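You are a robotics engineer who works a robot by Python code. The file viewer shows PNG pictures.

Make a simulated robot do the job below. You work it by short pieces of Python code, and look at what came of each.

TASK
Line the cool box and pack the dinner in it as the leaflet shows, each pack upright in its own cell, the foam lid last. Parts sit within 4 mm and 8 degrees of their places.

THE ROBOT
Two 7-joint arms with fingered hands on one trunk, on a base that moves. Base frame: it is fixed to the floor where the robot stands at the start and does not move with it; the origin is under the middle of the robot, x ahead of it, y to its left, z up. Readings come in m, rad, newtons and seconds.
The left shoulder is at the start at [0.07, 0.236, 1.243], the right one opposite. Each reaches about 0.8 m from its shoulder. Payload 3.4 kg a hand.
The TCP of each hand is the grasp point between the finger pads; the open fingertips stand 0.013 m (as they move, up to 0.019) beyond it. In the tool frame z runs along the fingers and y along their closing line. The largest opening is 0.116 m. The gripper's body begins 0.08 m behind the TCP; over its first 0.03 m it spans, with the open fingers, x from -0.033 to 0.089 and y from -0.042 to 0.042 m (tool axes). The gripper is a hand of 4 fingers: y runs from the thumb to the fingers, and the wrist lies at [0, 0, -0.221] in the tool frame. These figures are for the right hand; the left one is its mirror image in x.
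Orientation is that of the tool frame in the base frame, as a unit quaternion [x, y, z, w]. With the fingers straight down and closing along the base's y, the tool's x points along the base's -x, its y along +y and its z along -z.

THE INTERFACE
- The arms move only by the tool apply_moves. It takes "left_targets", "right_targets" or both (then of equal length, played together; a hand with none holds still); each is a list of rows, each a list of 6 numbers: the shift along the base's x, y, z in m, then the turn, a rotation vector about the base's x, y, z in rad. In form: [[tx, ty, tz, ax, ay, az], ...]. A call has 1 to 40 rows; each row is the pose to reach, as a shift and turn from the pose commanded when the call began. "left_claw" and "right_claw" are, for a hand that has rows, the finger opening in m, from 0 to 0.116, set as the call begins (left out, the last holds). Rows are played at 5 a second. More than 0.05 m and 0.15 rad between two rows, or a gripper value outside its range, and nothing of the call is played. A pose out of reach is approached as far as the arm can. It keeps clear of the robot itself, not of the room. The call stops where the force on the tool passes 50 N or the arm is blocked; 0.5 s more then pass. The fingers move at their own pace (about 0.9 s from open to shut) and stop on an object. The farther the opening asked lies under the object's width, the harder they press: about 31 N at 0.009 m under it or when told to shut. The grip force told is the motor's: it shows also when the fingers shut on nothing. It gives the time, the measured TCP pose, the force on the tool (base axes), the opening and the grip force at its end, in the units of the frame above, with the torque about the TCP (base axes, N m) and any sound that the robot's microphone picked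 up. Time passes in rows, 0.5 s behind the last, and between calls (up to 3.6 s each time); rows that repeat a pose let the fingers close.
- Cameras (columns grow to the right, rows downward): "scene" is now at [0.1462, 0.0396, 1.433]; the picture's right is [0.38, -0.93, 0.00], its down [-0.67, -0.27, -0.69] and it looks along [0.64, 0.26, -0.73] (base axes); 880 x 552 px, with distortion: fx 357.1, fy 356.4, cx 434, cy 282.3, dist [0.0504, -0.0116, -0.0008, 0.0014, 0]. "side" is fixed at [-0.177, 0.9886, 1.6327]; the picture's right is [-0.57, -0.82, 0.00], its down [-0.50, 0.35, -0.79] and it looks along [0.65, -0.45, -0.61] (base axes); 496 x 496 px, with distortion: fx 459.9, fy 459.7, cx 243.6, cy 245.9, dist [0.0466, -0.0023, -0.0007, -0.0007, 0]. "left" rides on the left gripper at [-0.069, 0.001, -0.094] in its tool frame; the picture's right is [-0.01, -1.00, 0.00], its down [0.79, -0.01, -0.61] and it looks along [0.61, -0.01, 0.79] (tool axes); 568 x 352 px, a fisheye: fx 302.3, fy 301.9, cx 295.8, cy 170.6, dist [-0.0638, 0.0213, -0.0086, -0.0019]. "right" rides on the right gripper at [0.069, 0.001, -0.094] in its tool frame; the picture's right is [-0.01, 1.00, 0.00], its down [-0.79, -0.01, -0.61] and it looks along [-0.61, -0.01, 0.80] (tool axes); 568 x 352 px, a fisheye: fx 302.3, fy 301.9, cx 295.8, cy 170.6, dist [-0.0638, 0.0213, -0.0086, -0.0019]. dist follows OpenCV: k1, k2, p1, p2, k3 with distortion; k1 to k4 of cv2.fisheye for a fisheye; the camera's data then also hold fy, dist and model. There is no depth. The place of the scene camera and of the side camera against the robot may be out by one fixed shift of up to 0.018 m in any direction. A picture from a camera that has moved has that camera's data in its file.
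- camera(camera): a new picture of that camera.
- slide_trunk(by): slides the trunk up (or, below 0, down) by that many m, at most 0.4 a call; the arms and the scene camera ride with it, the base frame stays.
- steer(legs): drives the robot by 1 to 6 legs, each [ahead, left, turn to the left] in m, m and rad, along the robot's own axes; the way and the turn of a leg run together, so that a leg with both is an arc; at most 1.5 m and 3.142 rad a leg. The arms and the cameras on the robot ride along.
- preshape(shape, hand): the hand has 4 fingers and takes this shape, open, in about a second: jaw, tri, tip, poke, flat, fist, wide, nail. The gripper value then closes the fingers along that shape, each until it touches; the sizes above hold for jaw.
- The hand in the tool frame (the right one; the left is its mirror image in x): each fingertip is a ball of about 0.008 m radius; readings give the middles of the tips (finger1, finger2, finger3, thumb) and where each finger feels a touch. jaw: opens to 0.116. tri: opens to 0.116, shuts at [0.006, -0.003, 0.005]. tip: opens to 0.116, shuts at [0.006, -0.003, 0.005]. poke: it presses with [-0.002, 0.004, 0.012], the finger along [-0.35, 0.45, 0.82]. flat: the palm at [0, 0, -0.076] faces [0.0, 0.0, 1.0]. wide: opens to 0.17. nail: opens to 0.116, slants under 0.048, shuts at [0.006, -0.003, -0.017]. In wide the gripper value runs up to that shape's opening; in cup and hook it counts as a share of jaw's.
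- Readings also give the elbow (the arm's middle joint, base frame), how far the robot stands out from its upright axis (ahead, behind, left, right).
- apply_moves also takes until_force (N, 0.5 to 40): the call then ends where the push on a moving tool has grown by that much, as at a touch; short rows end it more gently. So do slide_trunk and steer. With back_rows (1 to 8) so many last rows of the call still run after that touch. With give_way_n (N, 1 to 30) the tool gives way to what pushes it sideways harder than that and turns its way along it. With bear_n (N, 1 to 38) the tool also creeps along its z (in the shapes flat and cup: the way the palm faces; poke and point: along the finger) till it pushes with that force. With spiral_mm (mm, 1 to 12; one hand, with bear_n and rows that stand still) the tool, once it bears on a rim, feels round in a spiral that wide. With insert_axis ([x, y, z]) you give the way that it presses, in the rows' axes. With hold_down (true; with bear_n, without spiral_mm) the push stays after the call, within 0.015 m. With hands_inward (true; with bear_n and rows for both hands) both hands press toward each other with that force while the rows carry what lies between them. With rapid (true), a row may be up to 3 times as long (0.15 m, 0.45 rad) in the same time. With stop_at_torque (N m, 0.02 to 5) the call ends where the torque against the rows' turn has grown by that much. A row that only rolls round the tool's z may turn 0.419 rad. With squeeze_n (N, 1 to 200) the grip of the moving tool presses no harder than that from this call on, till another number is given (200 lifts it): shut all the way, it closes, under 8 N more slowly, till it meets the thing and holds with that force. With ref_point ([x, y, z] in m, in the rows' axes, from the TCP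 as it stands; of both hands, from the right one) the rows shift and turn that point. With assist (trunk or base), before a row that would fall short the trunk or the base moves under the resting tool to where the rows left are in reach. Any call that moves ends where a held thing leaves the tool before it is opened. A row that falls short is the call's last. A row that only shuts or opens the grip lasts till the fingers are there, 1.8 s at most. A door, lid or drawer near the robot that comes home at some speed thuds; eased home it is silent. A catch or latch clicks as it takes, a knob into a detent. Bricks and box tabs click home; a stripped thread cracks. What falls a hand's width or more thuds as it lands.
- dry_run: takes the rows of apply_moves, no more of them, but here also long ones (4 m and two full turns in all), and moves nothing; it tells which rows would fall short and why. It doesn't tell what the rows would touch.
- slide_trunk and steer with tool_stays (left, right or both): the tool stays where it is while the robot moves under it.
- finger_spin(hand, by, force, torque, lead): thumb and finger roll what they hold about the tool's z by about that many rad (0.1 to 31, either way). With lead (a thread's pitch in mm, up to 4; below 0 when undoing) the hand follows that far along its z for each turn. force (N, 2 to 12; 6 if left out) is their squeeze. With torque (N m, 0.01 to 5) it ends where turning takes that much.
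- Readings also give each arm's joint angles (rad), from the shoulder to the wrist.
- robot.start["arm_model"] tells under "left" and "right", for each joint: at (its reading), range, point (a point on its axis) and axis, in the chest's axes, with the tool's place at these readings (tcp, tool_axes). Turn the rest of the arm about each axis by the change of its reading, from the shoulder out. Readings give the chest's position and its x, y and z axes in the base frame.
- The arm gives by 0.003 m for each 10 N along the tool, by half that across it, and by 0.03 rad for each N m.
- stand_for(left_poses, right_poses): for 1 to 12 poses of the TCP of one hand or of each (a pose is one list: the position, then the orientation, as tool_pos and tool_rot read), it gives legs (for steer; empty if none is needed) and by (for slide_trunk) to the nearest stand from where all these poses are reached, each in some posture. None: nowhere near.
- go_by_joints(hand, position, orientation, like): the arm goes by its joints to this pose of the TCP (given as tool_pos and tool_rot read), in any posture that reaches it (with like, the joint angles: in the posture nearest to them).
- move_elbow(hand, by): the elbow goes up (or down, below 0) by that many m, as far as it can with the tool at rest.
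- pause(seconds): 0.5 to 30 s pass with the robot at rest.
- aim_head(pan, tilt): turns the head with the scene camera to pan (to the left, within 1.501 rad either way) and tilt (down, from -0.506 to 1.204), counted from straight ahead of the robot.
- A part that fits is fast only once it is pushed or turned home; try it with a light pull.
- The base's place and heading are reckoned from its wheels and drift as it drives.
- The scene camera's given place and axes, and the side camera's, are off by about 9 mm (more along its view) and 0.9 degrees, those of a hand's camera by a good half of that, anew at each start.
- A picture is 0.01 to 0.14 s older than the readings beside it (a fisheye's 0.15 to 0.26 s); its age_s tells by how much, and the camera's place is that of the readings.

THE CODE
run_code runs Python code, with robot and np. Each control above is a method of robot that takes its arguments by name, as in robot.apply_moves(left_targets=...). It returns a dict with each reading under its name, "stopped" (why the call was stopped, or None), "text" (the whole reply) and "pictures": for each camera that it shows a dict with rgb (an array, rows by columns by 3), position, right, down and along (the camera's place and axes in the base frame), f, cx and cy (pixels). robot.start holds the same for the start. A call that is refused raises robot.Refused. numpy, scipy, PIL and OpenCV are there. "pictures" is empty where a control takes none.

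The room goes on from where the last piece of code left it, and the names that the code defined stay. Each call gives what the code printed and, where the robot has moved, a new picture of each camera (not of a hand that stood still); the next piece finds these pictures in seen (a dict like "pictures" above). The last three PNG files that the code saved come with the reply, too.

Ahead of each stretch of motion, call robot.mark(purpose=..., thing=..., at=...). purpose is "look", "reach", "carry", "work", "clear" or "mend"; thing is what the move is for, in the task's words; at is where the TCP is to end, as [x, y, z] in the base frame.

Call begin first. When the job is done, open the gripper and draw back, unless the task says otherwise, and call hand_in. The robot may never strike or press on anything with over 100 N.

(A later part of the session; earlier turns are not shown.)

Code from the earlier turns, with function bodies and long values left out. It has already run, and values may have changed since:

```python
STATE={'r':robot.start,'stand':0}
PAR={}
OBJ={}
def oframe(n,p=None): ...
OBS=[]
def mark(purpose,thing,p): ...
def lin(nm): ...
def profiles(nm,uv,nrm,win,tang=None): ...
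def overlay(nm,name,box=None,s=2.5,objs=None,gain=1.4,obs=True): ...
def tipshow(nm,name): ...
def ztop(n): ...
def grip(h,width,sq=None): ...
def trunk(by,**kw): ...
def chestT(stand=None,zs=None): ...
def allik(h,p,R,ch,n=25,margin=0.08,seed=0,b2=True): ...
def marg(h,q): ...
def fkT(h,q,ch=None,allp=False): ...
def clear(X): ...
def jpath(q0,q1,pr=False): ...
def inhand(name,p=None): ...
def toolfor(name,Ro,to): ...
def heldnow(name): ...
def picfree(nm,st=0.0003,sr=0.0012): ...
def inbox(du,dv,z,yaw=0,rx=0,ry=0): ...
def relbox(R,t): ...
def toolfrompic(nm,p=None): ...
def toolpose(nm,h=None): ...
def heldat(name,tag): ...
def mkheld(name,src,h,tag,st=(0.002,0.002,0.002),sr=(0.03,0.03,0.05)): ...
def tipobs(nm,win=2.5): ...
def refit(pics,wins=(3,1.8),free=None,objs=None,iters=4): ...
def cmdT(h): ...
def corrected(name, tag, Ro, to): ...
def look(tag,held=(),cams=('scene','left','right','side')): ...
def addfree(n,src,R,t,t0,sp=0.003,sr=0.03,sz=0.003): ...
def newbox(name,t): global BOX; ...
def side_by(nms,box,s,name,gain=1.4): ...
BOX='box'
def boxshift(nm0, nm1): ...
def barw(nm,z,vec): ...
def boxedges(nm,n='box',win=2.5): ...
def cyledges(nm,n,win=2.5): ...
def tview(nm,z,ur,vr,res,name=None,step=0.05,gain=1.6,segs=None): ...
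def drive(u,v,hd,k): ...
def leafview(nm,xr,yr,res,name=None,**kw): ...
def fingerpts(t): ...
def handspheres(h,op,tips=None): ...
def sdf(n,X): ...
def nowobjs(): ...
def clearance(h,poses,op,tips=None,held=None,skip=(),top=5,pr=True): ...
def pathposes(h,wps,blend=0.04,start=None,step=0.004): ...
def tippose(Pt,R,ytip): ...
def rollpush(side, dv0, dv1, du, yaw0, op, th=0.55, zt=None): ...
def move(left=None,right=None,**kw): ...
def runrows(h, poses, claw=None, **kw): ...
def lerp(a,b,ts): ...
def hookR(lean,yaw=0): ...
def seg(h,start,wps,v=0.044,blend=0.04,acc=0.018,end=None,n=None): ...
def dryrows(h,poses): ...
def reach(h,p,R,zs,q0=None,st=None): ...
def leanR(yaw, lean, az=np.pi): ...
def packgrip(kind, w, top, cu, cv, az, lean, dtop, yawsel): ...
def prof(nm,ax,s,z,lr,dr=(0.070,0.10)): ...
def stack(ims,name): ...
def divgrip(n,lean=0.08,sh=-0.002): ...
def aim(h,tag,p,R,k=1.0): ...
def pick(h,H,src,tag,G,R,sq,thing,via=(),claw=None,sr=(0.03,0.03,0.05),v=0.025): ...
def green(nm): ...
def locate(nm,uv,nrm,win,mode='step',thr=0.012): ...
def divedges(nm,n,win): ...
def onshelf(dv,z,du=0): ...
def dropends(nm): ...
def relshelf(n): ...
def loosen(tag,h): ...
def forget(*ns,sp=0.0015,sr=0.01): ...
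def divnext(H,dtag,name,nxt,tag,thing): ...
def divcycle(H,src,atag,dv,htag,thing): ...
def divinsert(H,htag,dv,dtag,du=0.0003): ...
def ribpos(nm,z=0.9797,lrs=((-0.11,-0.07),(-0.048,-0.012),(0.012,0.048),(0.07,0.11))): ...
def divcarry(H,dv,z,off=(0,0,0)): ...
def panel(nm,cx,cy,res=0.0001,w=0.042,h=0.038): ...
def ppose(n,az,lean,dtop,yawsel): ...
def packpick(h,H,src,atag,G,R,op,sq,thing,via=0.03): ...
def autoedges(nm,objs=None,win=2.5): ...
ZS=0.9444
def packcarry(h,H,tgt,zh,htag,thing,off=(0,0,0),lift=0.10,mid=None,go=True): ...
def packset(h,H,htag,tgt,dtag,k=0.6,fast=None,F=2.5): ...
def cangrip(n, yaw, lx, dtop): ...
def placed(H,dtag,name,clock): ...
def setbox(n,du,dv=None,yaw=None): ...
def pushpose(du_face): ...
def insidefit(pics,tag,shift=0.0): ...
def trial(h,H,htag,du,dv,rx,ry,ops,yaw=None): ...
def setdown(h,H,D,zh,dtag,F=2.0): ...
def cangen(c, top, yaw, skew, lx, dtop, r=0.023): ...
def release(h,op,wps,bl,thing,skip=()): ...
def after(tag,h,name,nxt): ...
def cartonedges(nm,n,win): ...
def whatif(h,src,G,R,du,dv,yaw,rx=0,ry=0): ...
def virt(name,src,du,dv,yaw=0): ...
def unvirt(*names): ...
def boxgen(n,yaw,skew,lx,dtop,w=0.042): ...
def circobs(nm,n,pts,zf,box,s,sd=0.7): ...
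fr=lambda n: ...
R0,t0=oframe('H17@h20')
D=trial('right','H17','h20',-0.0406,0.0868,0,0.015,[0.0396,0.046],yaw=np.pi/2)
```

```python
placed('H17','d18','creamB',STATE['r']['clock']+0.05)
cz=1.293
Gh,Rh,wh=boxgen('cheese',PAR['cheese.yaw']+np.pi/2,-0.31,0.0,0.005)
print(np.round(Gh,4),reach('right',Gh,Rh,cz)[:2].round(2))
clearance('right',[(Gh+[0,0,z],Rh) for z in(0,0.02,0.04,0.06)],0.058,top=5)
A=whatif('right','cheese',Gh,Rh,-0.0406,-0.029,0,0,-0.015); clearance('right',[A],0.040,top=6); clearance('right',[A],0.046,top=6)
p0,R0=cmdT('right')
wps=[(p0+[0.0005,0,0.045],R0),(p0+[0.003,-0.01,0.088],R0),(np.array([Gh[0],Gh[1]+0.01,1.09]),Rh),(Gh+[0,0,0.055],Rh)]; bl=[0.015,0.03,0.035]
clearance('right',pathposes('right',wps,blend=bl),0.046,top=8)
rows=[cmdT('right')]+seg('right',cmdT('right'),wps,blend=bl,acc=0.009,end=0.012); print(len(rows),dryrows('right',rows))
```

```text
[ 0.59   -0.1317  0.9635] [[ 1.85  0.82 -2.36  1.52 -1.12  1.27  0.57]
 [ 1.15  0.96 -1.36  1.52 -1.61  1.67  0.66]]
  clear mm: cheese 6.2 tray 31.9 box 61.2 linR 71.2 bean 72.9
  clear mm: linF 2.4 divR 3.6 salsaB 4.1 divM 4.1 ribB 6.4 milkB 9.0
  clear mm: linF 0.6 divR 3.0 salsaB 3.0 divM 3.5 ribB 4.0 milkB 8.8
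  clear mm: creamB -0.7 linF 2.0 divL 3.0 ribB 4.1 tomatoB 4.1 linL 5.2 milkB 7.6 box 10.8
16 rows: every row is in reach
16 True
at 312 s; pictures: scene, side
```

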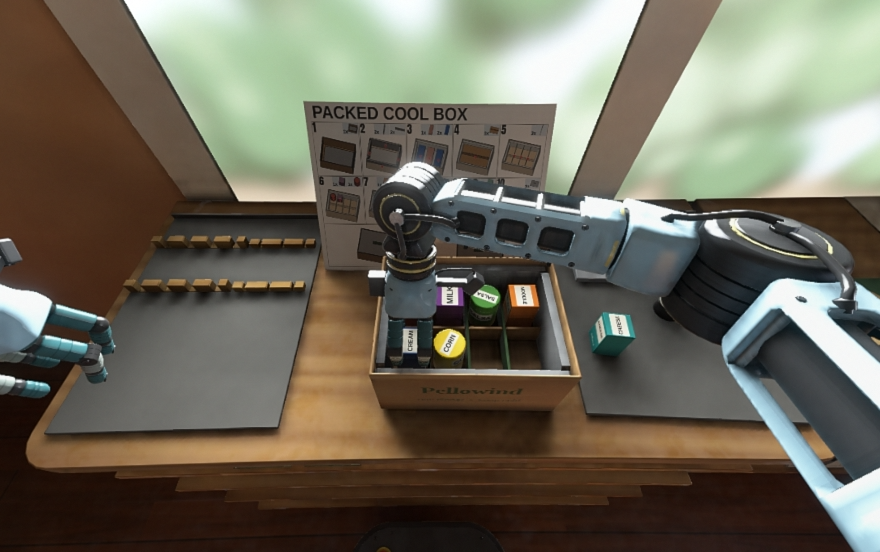

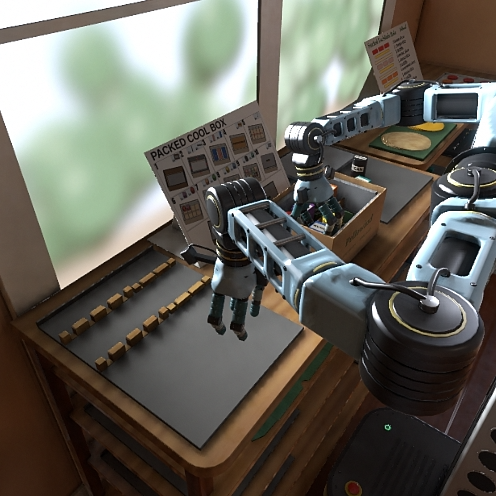

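```python
print(cmdT('right')[0]-toolfrompic('d18_right')[0], cmdT('right')[0], relbox(*oframe('creamB')))
for op in(0.047,0.049,0.051):
    clearance('right',pathposes('right',[(p0+[0,0,0.045],R0)],blend=0.01),op,top=6)
```

```text
[-0.0005 -0.0008  0.0017] [0.5366 0.1922 1.0026] (array([-0.0413,  0.0857,  0.9444]), array([0.    , 0.    , 1.5706]))
  clear mm: creamB -0.2 linF 1.7 divL 2.9 ribB 3.6 tomatoB 3.9 linL 5.2
  clear mm: creamB 0.8 linF 1.0 divL 2.7 ribB 2.8 tomatoB 3.5 linL 5.3
  clear mm: linF 0.3 creamB 1.8 ribB 2.0 divL 2.5 tomatoB 3.1 linL 5.3
at 312 s; pictures: none, as the robot has not moved
```

```python
wps=[(p0+[0.0,0,0.045],R0),(p0+[0.003,-0.01,0.088],R0),(np.array([Gh[0],Gh[1]+0.01,1.09]),Rh),(Gh+[0,0,0.055],Rh)]
r=release('right',0.049,wps,bl,'cream')
after('a21','right','creamB',('cheese','bean'))
```

```text
clear mm: creamB 0.8 linF 1.0 divL 2.7 ribB 2.8 tomatoB 3.5 linL 5.3
t=316.9 stopped=None
 right uvz=[ 0.5894 -0.1323  1.0177] ypr=[ 1.4699 -0.2987  0.0318] F=[0.2, -0.5, 0.6] M=[0.0, 0.01, 0.01] open=0.0489 grip=0.0 q=[ 1.3   1.01 -1.4   1.6  -1.52  1.74  0.7 ] 
 chest z 1.2929 | right joints allow a turn about the tool's z of: [2.269, -3.665]
a21_scene 212 rms 0.28 | a21_right 60 rms 0.48 | a21_side 88 rms 0.47 | 
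a21_scene 212 rms 0.27 | 
shelfB [0.2 0.6] 0.004 | divL [-0.  57.9] -0.023 | divM [ 0.  -0.2] 0.003 | divR [ -0.3 -57.7] -0.006 | milkB [41.6 28.1] -0.012 | tomatoB [42.7 86.4] 0.0 | noodleB [ 41.9 -87.2] -0.003 | salsaB [ 41.6 -28.3] 1.42 | cornB [-40.6  29.9] -0.459 | creamB [-41.1  85.4] 1.577 | 
rib [ 0.7  0.2 -9.7 -8.9]
cheese [ 0.5885 -0.1315  0.9076] -0.1
bean [ 0.6567 -0.2623  0.9076] -0.0
[0.0001 0.0009 0.0008]
at 317 s; pictures: scene, right, side, o.png, o2.png
```

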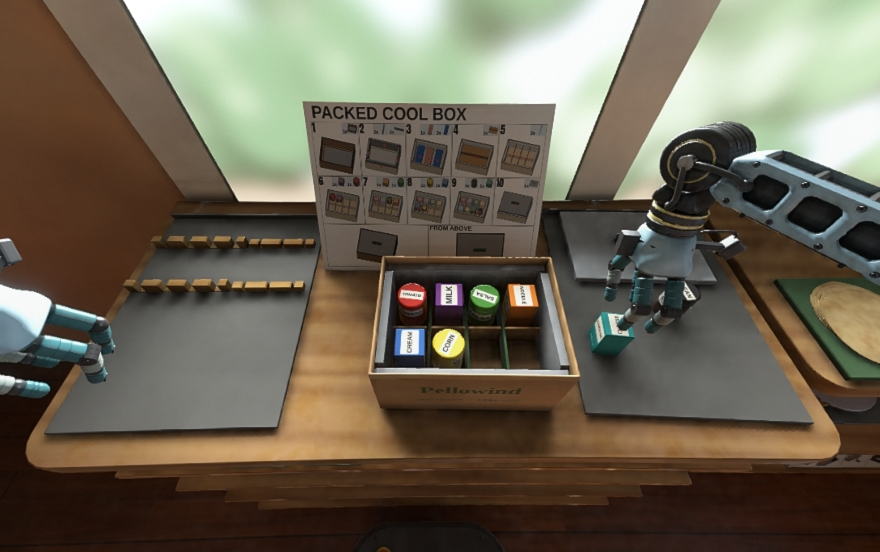

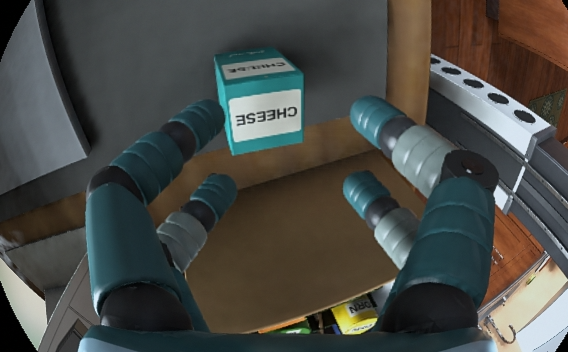

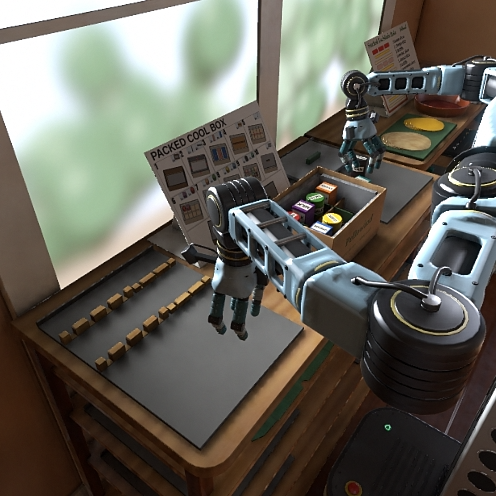

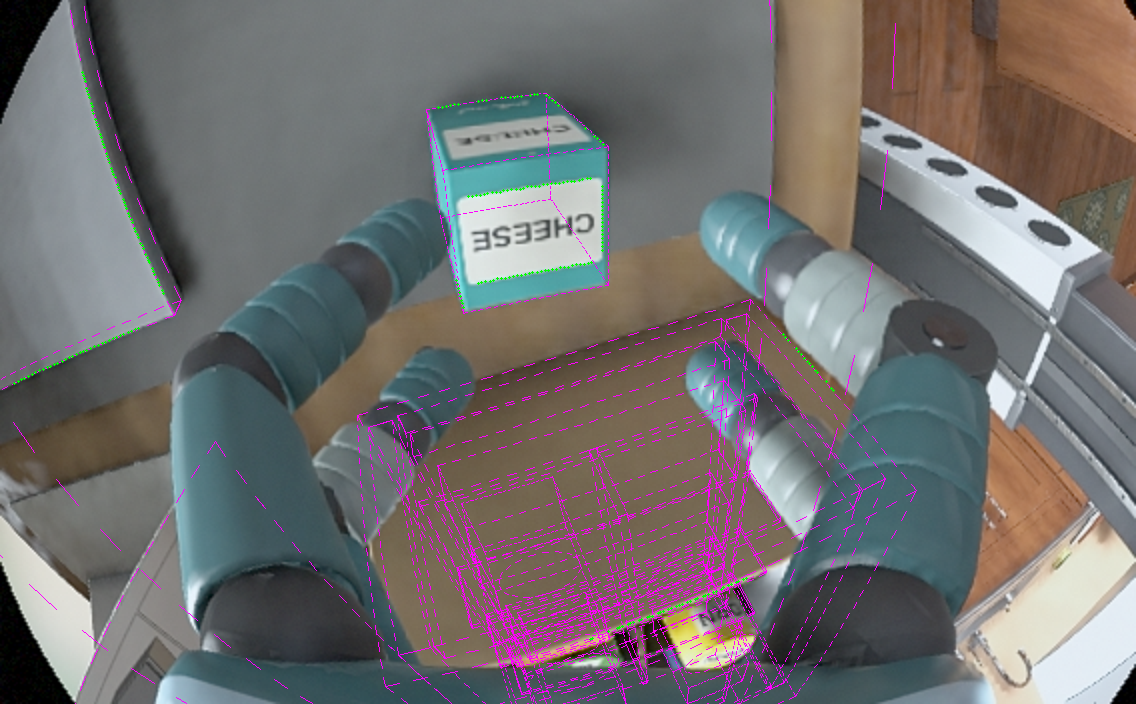

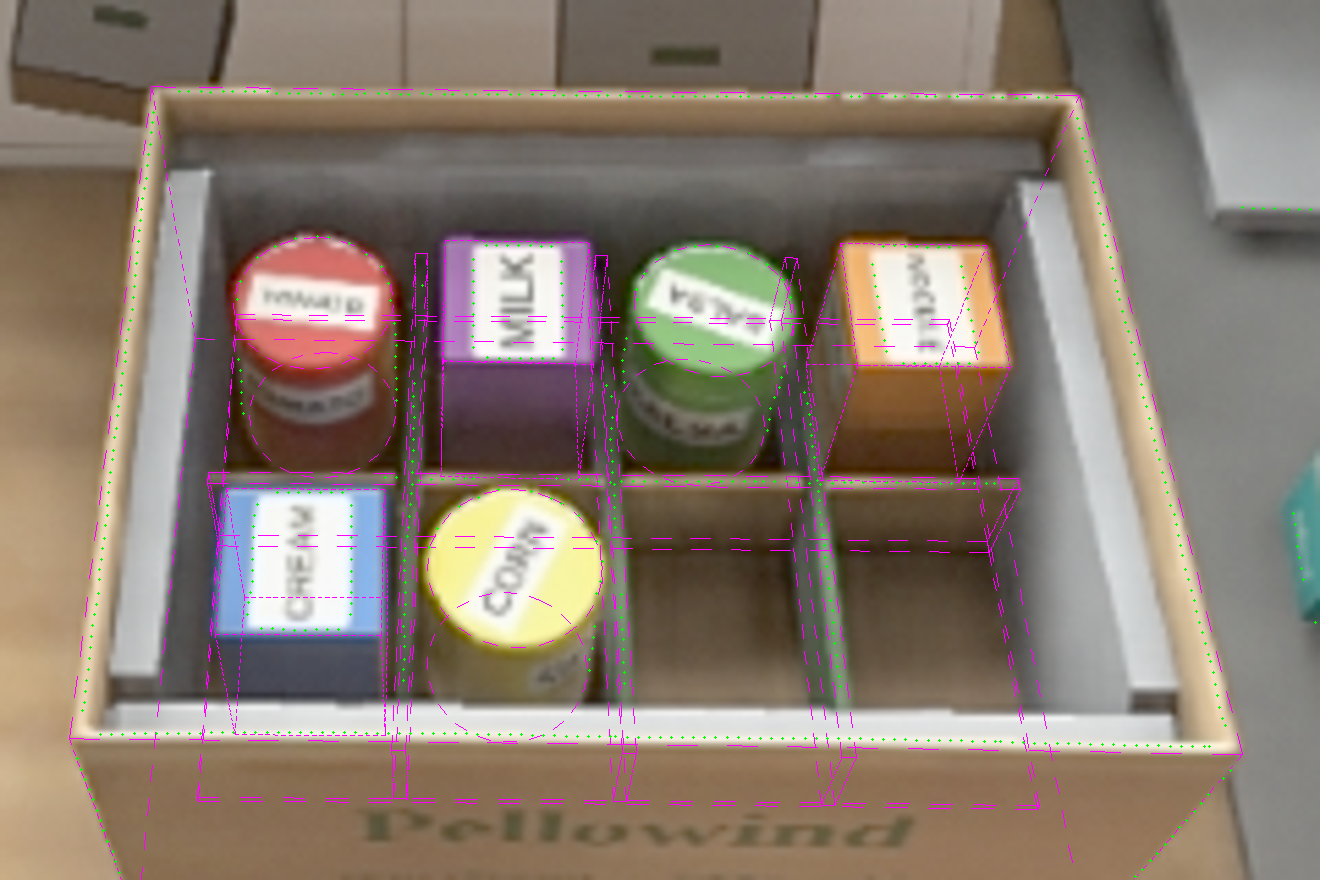

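```python
Gh,Rh,wh=boxgen('cheese',PAR['cheese.yaw']+np.pi/2,-0.31,0.0,0.005)
r=packpick('right','H18','cheese','a21',Gh,Rh,0.058,10,'cheese')
```

```text
clear mm: cheese 6.2 tray 31.9 box 61.2 linR 71.2 bean 72.9
t=318.2 stopped=None
 right uvz=[ 0.5895 -0.1294  0.9634] ypr=[ 1.4699 -0.2987  0.0318] F=[-1.2, 0.9, 0.0] M=[-0.03, 0.01, 0.0] open=0.0571 grip=0.0 q=[ 1.21  0.97 -1.44  1.53 -1.58  1.63  0.67] 
 chest z 1.2929 | right joints allow a turn about the tool's z of: [2.269, -3.665]
gH18_right 65 rms 0.38 | 
tcp in object [0.0028 0.0003 0.0582]
t=319.8 stopped=None
 right uvz=[ 0.5899 -0.1293  0.9636] ypr=[ 1.4684 -0.2943  0.0326] F=[-0.1, 0.6, 0.7] M=[0.01, -0.02, -0.04] open=0.0409 grip=10.4 q=[ 1.21  0.98 -1.44  1.54 -1.58  1.63  0.67] 
 chest z 1.2929 | left_mean force: [-0.09, -0.01, -0.08] ; right_mean force: [0.01, 0.26, -0.05] ; right_touch: [[0.0188, 0.0216, 0.0033], [-0.0189, 0.0213, 0.0026], [-0.0189, -0.0225, 0.0062], [0.0189, -0.0217, 0.0064]] ; right joints allow a turn about the tool's z of: [2.269, -3.665]
 tips [[0.0189, 0.027, 0.0041], [-0.0187, 0.0275, 0.0034], [-0.0186, -0.0278, 0.0043], [0.0188, -0.0282, 0.0043]]
qH18_right 53 rms 0.18 | qH18_scene 199 rms 0.28 | 
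[('H18.dx', np.float64(0.0011)), ('H18.ax', np.float64(-0.0052)), ('H18.dy', np.float64(0.0003)), ('H18.ay', np.float64(0.0225)), ('H18.dz', np.float64(0.0012)), ('H18.az', np.float64(-0.0048))]
at 320 s; pictures: scene, right, side, o.png
```

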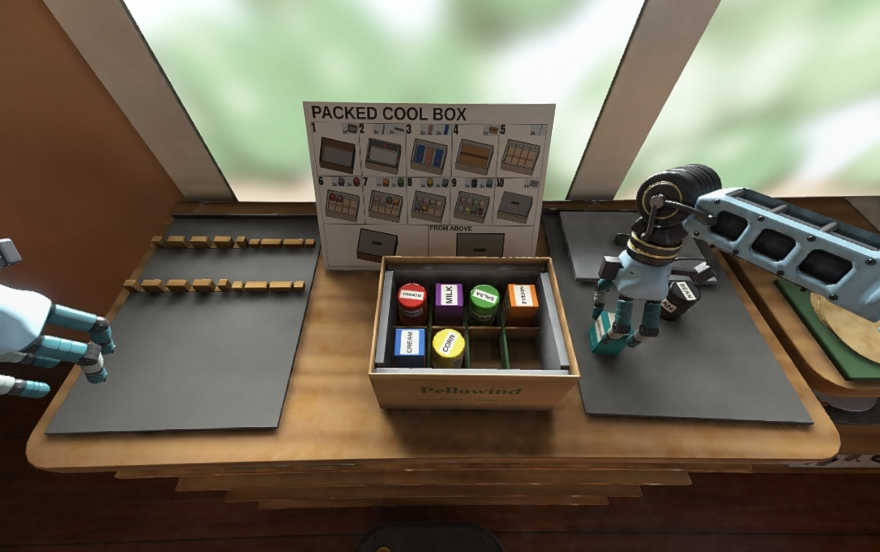

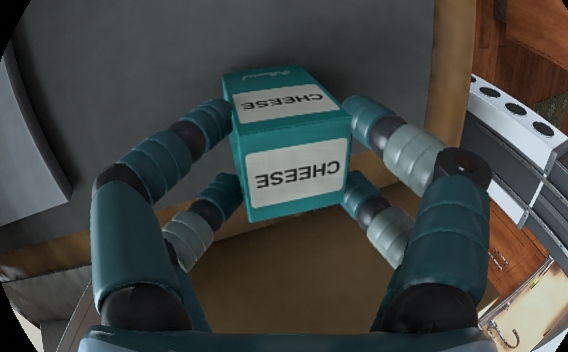

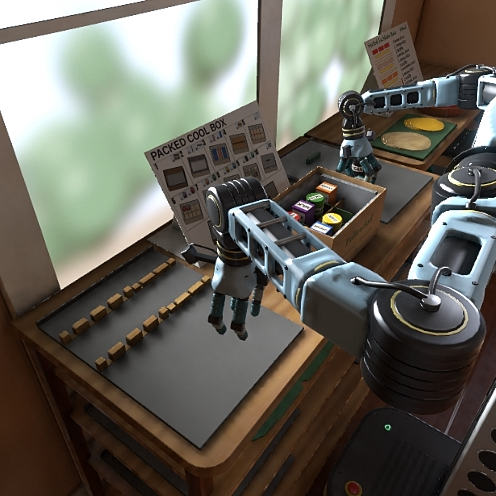

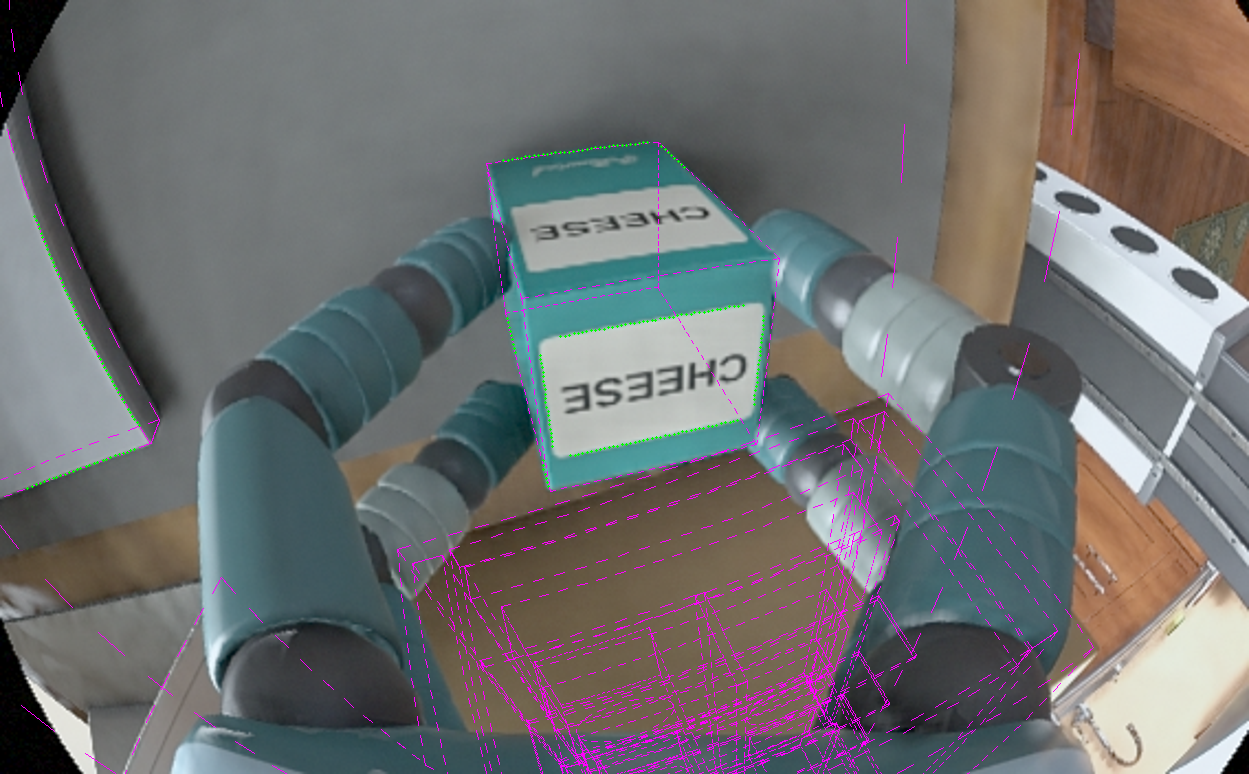

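```python
packcarry('right','H18',inbox(-0.0395,-0.029,ZS,0.0),0.989,'h21','cheese',off=np.array([0.0,-0.001,0.0]),lift=0.05)
R0,t0=oframe('H18@h21'); print(oframe(BOX)[0].T@R0[:,2])
for du,ry in((-0.0405,0.015),(-0.040,0.01)):
    D=trial('right','H18','h21',du,-0.029,0,ry,[0.040,0.049],yaw=0)
```

```text
clear mm: *tray -0.9 *divR 11.0 *divM 12.5 *cornB 16.1 *ribB 19.3 *linF 23.2 box 25.2 linF 25.8
14 rows: every row is in reach
t=323.2 stopped=None
 right uvz=[0.5369 0.0811 1.0447] ypr=[ 1.5784 -0.2807  0.0058] F=[-0.6, -0.1, -0.8] M=[-0.04, 0.01, 0.04] open=0.0403 grip=10.4 q=[ 1.41  0.6  -1.5   1.79 -1.44  1.67  1.21] 
 chest z 1.2956 | right_touch: [[0.0189, 0.0217, 0.0028], [-0.0185, 0.0219, 0.003], [-0.019, -0.0219, 0.0051], [0.0188, -0.0214, 0.0058]] ; right joints allow a turn about the tool's z of: [1.745, -4.189]
h21_scene 162 rms 0.26 | h21_right 189 rms 0.53 | h21_side 60 rms 0.47 | 
[('H18.dx', np.float64(0.0015)), ('H18.ax', np.float64(-0.0059)), ('H18.dy', np.float64(0.0001)), ('H18.ay', np.float64(0.0433)), ('H18.dz', np.float64(0.0014)), ('H18.az', np.float64(-0.0021))]
(array([-0.0395, -0.0297,  0.9877]), array([-0.0095,  0.0198,  0.0011])) [-0.0006 -0.001   0.0015]
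[0.0198 0.0095 0.9998]
-0.0405 -0.029 0 0.015 [-0.0384 -0.0288  1.0012]
  clear mm: *shelfB -0.3 linF 3.7 salsaB 4.3 divR 4.4 divM 4.8 *chickB 5.1
  clear mm: linF 0.9 ribB 2.2 salsaB 2.6 divR 3.6 divM 3.8 milkB 8.6
-0.04 -0.029 0 0.01 [-0.0381 -0.0288  1.0012]
  clear mm: *shelfB -0.2 linF 3.8 salsaB 4.4 divR 4.5 divM 4.9 *chickB 5.2
  clear mm: linF 1.0 ribB 2.2 salsaB 2.7 divR 3.7 divM 4.0 milkB 8.6
at 323 s; pictures: scene, right, side, o.png, o2.png
```

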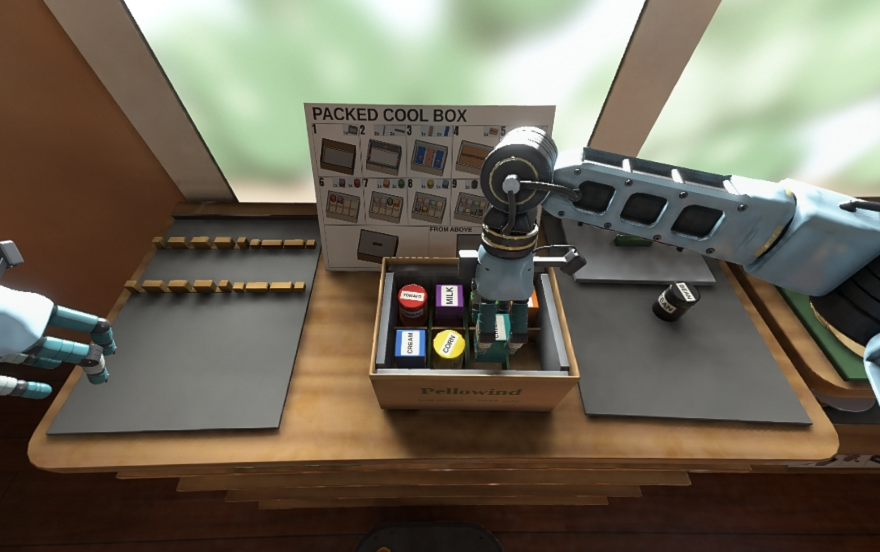

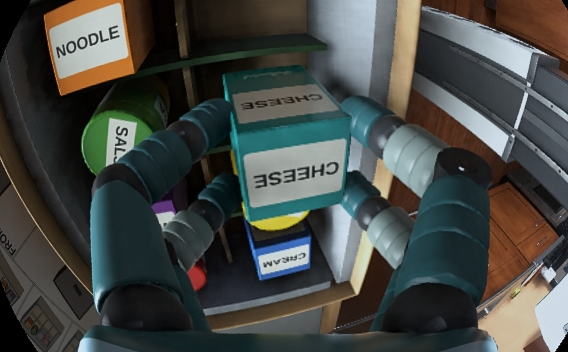

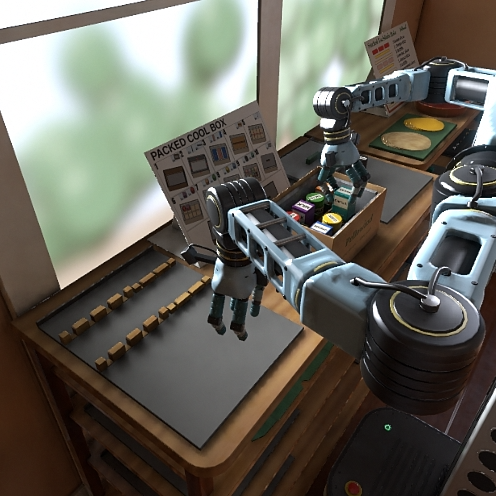

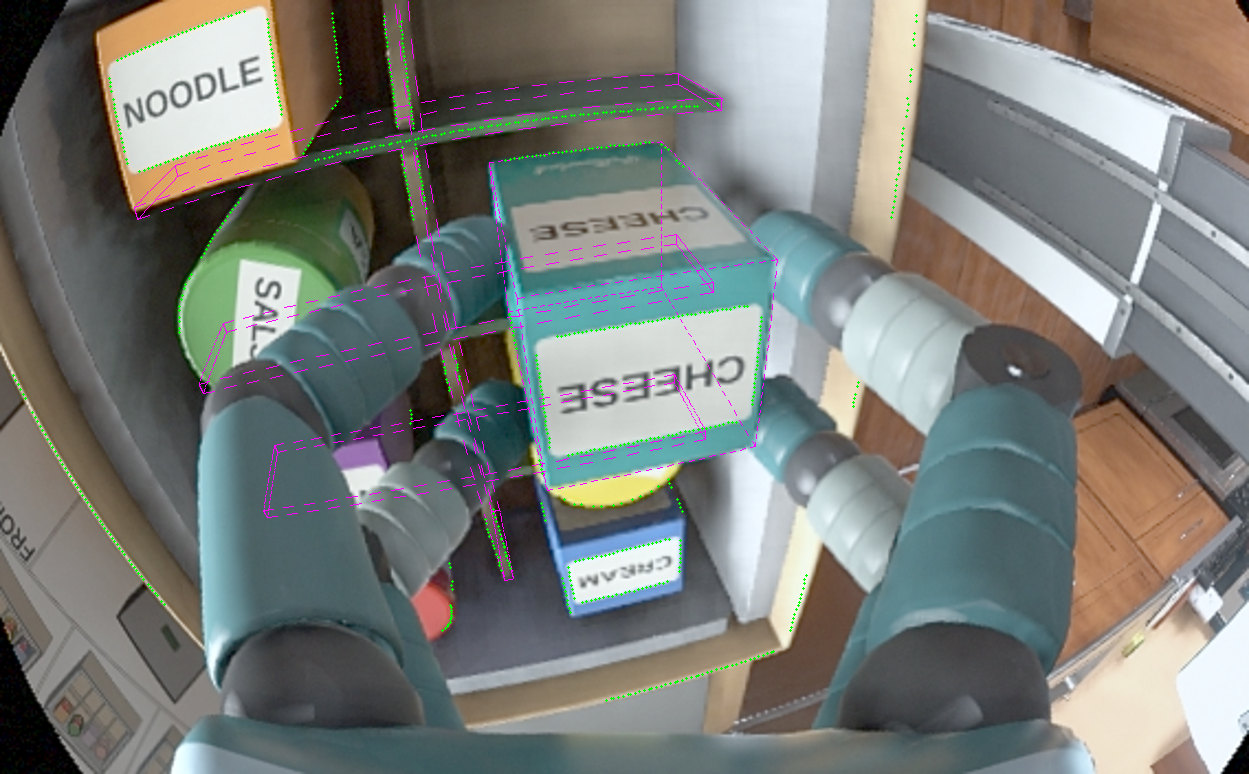

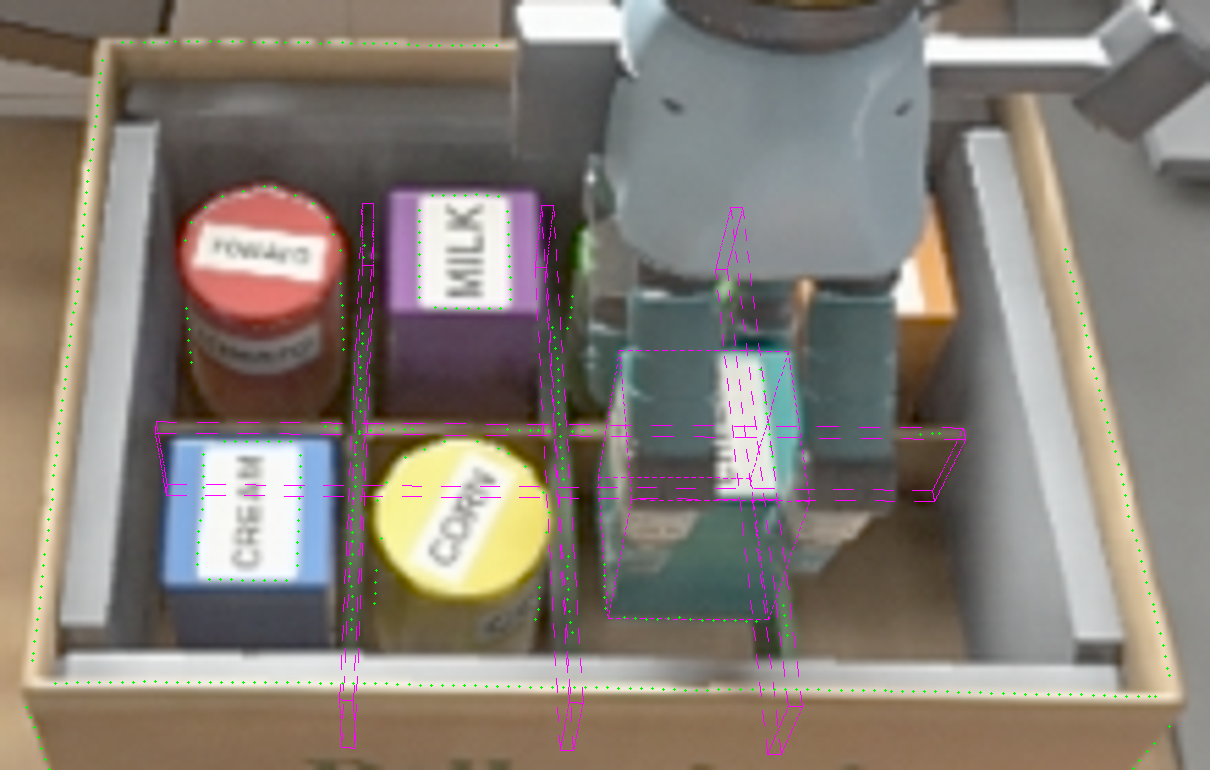

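```python
D=trial('right','H18','h21',-0.0402,-0.0288,0,0.015,[0.040,0.049],yaw=0)
mark('carry','cheese',D[0])
setdown('right','H18',D,oframe('H18@h21')[1][2],'d19')
```

```text
-0.0402 -0.0288 0 0.015 [-0.0381 -0.0286  1.0012]
  clear mm: *shelfB -0.3 linF 4.0 salsaB 4.0 divR 4.6 divM 4.7 *chickB 5.1
  clear mm: linF 1.2 ribB 2.0 salsaB 2.4 divR 3.7 divM 3.7 milkB 8.3
t=326.1 stopped=stopped in row 11 (right hand): the force on the tool changed by as much as was asked; the commanded pose now lies on the row's line, as far along as the tool got
 right uvz=[0.5368 0.0801 1.0022] ypr=[ 1.5805 -0.2745  0.0204] F=[0.6, 0.2, -0.5] M=[0.0, 0.02, 0.02] open=0.0407 grip=10.2 q=[ 1.34  0.6  -1.54  1.77 -1.52  1.59  1.18] 
 chest z 1.2955 | right_touch: [[0.0196, 0.0221, 0.0034], [-0.0194, 0.022, 0.0028], [-0.0193, -0.0228, 0.006], [0.019, -0.0218, 0.0045]] ; right joints allow a turn about the tool's z of: [1.745, -4.189] ; stopped in row 11 (right hand): the force on the tool changed by as much as was asked; the commanded pose now lies on the row's line, as far along as the tool got
d19_scene 122 rms 0.27 | d19_right 165 rms 0.65 | 
(array([-0.0397, -0.0289,  0.9446]), array([-0.0117,  0.0148, -0.0014])) cmd z - planned -0.0005 [ 0.3 -8.2 -9.8 -9.2]
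at 326 s; pictures: scene, right, side, o.png
```

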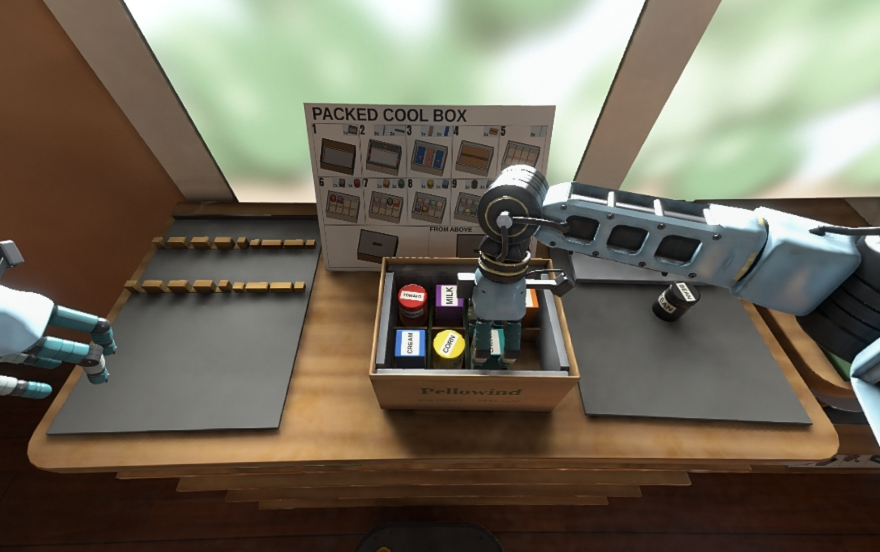

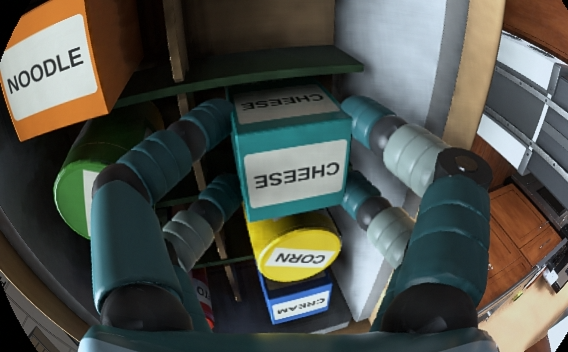

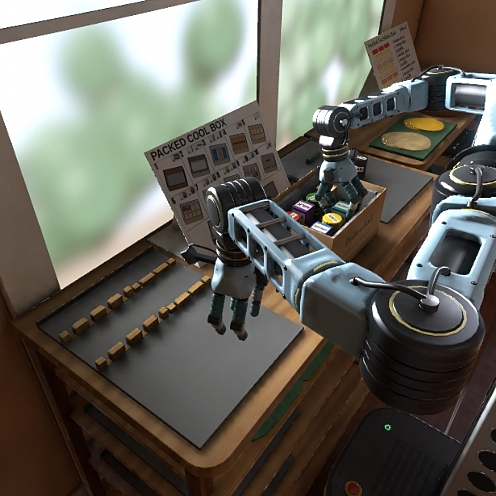

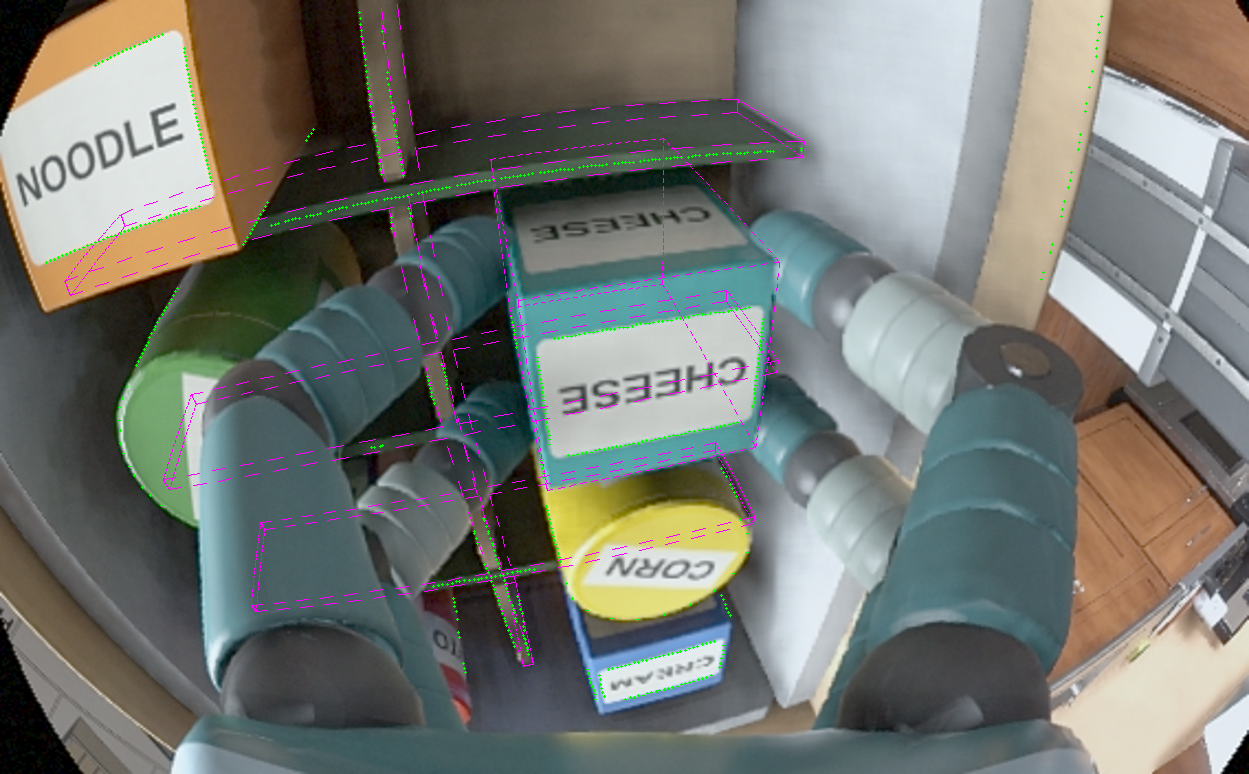

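```python
placed('H18','d19','cheeseB',STATE['r']['clock']+0.05)
for skew,lx,dtop in[(-0.18,0,0.006),(-0.21,0,0.006),(-0.24,0,0.005),(-0.18,-0.03,0.006),(-0.21,-0.03,0.005),(-0.21,-0.03,0.004)]:
    G,R,w=cangen(oframe('bean')[1],ztop('bean'),np.pi/2,skew,lx,dtop); Q=reach('right',G,R,1.295); print('bean',skew,lx,dtop,round(w,4),None if Q is None else Q[0].round(2))
    A=whatif('right','bean',G,R,-0.0412,-0.0865,0); clearance('right',[A],0.029,top=5); clearance('right',[A],0.040,top=5)
```

```text
bean -0.18 0 0.006 0.0299 [ 1.76  0.83 -2.36  1.06 -1.09  1.27  0.06]
  clear mm: linF 1.8 linR 2.9 box 6.7 divR 7.5 noodleB 7.7
  clear mm: linF -1.4 linR 2.9 box 5.4 noodleB 5.5 divR 6.7
bean -0.21 0 0.006 0.0301 [ 1.73  0.8  -2.35  1.   -1.07  1.3   0.04]
  clear mm: linR 2.3 linF 2.7 noodleB 5.3 divR 6.4 box 8.2
  clear mm: linF -0.5 linR 2.5 noodleB 3.4 divR 5.4 box 6.8
bean -0.24 0 0.005 0.0305 [ 1.71  0.77 -2.35  0.94 -1.04  1.34  0.01]
  clear mm: linR 2.0 noodleB 3.7 linF 3.9 divR 6.1 cheeseB 9.4
  clear mm: linF 0.6 noodleB 2.1 linR 2.1 divR 5.0 ribB 7.5
bean -0.18 -0.03 0.006 0.0299 [ 1.76  0.83 -2.36  1.08 -1.12  1.26  0.09]
  clear mm: linF 1.3 linR 3.8 box 6.1 divR 6.6 noodleB 6.8
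  clear mm: linF -1.8 linR 3.8 box 4.8 noodleB 4.8 divR 5.8
bean -0.21 -0.03 0.005 0.0302 [ 1.74  0.8  -2.35  1.02 -1.1   1.3   0.07]
  clear mm: linF 2.5 linR 3.7 noodleB 5.3 divR 6.3 box 8.0
  clear mm: linF -0.7 noodleB 3.5 linR 3.8 divR 5.4 box 6.6
bean -0.21 -0.03 0.004 0.0302 [ 1.74  0.8  -2.35  1.03 -1.1   1.3   0.07]
  clear mm: linF 2.8 linR 3.8 noodleB 6.1 divR 7.1 box 8.5
  clear mm: linF -0.4 linR 3.8 noodleB 4.1 divR 6.2 box 6.9
at 326 s; pictures: none, as the robot has not moved
```

```python
Gb,Rb,wb=cangen(oframe('bean')[1],ztop('bean'),np.pi/2,-0.28,-0.015,0.005)
p0,R0=cmdT('right')
wps=[(p0+[0.0,0,0.045],R0),(p0+[0.003,-0.01,0.088],R0),(np.array([Gb[0]-0.02,Gb[1]+0.04,1.09]),Rb),(Gb+[0,0,0.055],Rb)]; bl=[0.015,0.03,0.04]
rows=[cmdT('right')]+seg('right',cmdT('right'),wps,blend=bl,acc=0.009,end=0.012)
c=clearance('right',pathposes('right',wps,blend=bl),0.049,top=8)
if dryrows('right',rows) and min(c.values())>0:
    r=release('right',0.049,wps,bl,'cheese')
    after('a22','right','cheeseB',('bean',))
```

```text
clear mm: linF 0.8 cheeseB 1.7 ribB 3.0 salsaB 3.2 divR 3.7 divM 5.1 noodleB 9.4 milkB 9.7
16 rows: every row is in reach
  clear mm: linF 0.8 cheeseB 1.7 ribB 3.0 salsaB 3.2 divR 3.7 divM 5.1
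t=330.2 stopped=None
 right uvz=[ 0.6581 -0.2623  1.0179] ypr=[ 1.5668 -0.2707 -0.0101] F=[0.6, 1.1, 0.0] M=[-0.03, 0.0, 0.01] open=0.0487 grip=0.0 q=[ 1.39  0.9  -1.47  0.99 -1.63  1.75  0.1 ] 
 chest z 1.2952 | right joints allow a turn about the tool's z of: [2.793, -2.967]
a22_scene 216 rms 0.32 | a22_right 39 rms 0.54 | a22_side 95 rms 0.46 | 
a22_scene 216 rms 0.31 | 
shelfB [0.2 0.6] 0.005 | divL [-0.  57.7] -0.024 | divM [ 0.  -0.1] 0.002 | divR [ -0.3 -57.7] -0.006 | milkB [41.8 27.9] -0.012 | tomatoB [42.6 86.5] 0.0 | noodleB [ 42.  -87.3] -0.002 | salsaB [ 41.9 -28.5] 1.42 | cornB [-40.8  29.8] -0.459 | creamB [-41.4  85.3] 1.579 | cheeseB [-39.6 -28.5] 0.003 | 
rib [ 0.6 -8.5 -9.7 -9.1]
bean [ 0.6567 -0.2623  0.9076] -0.0
[ 0.0004  0.0008 -0.0011]
at 330 s; pictures: scene, right, side, o.png, o2.png
```

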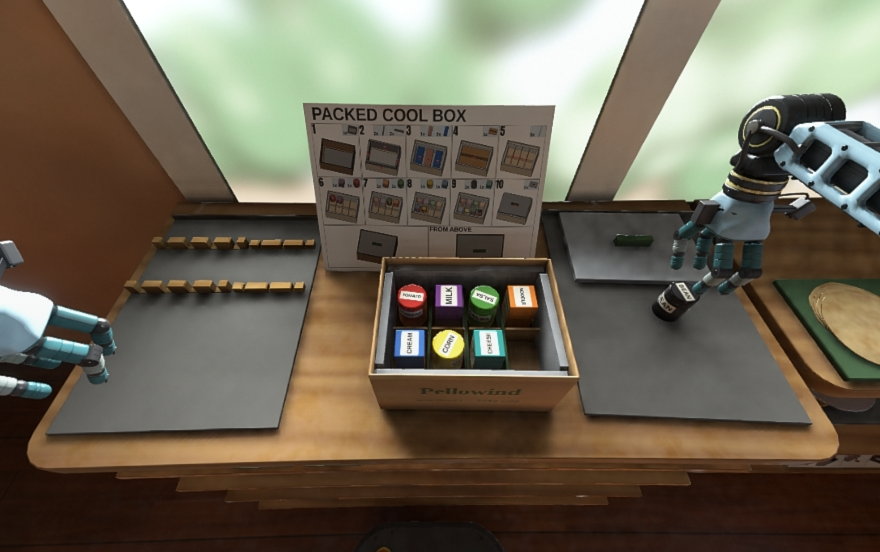

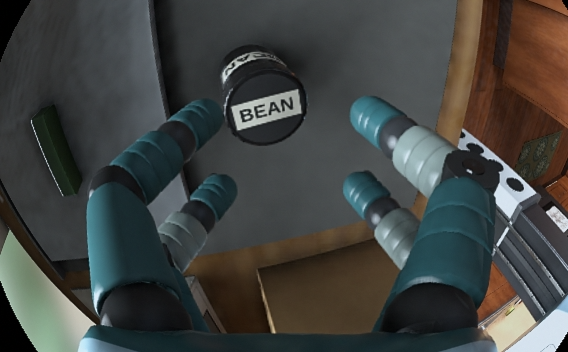

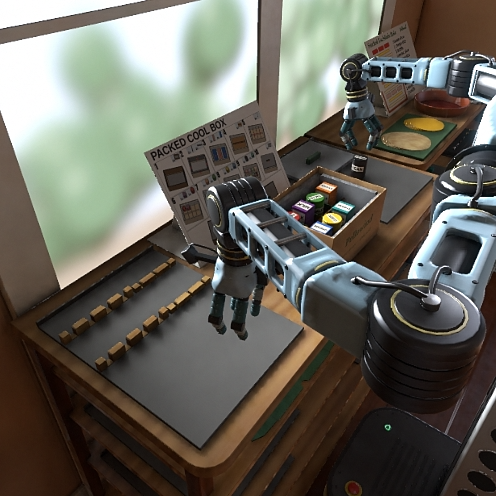

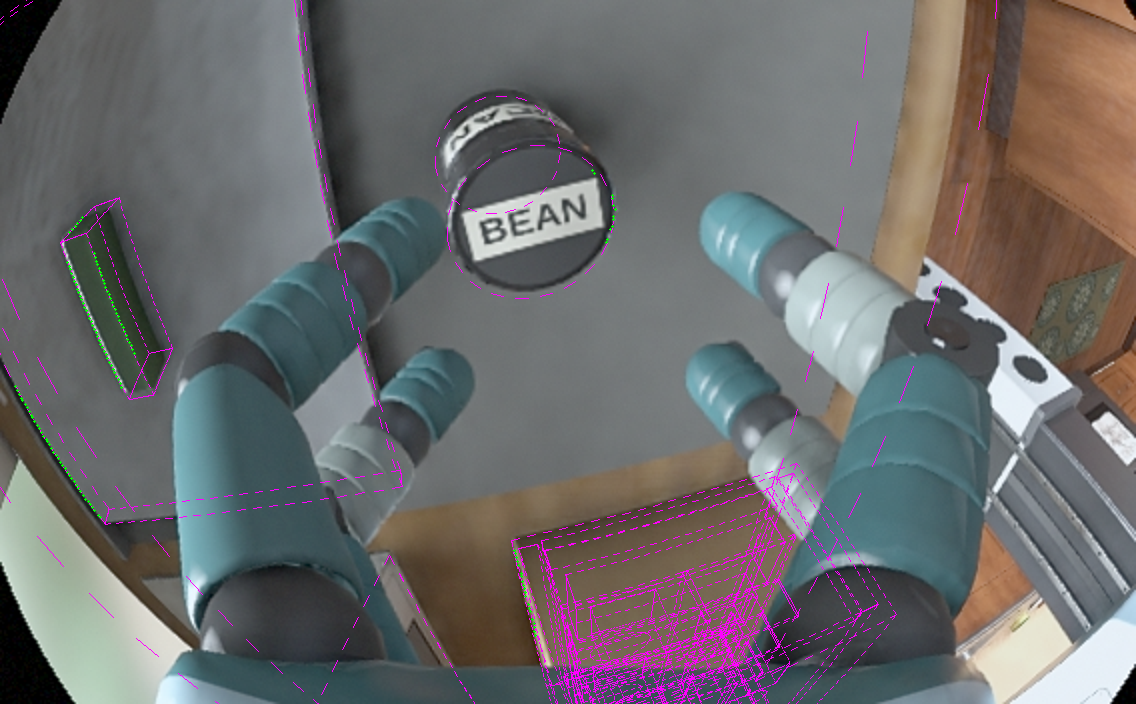

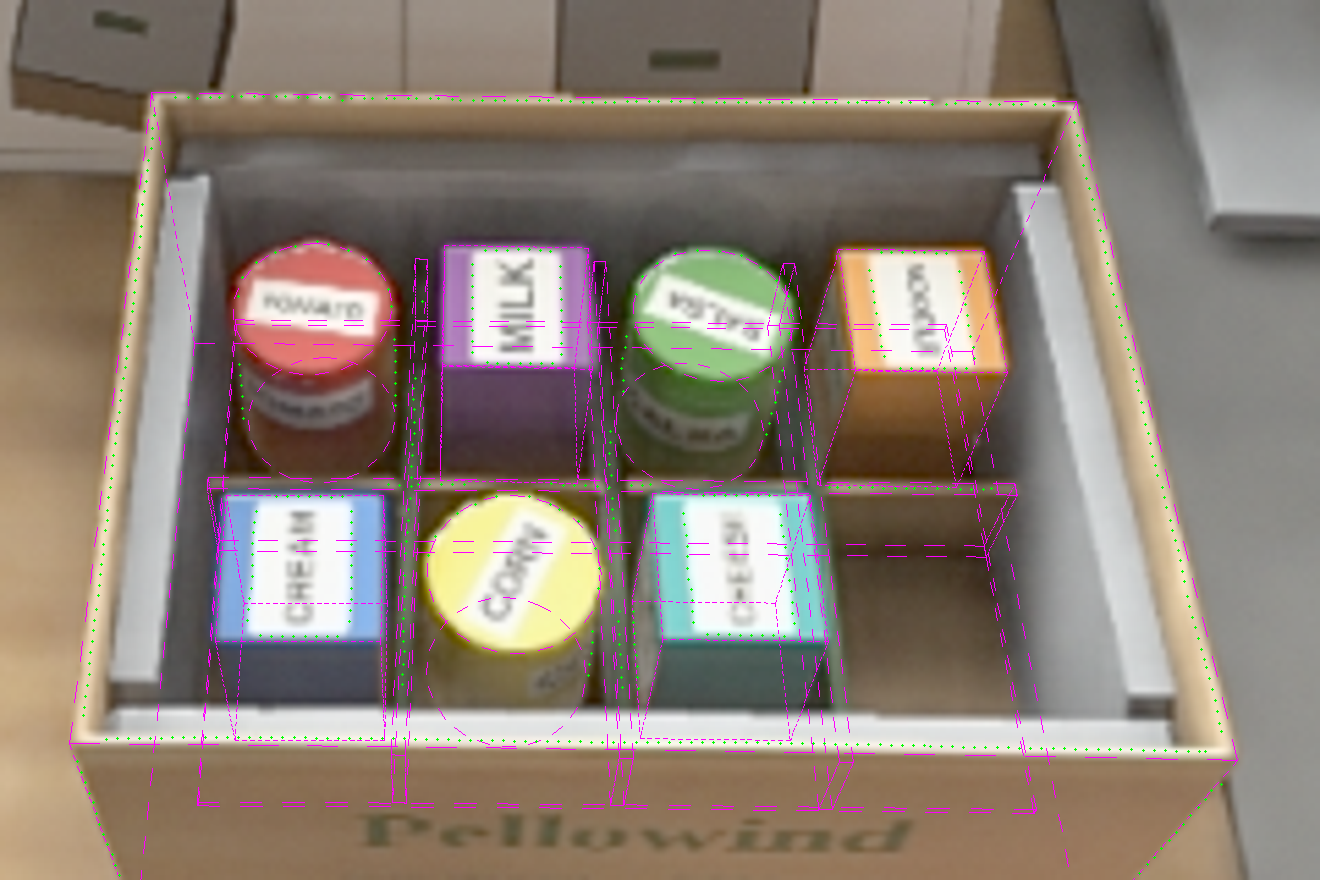

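```python
for n in('handle','lid'): OBJ[n]['noedge']=True
OBS[:]=[o for o in OBS if not(o['pic']=='a22_right' and o.get('obj') in('handle','lid','bean'))]
overlay('a22_right','o.png',box=(200,30,330,160),s=7,obs=False,objs=['bean'],gain=1.8)
```

```text
at 330 s; pictures: o.png
```

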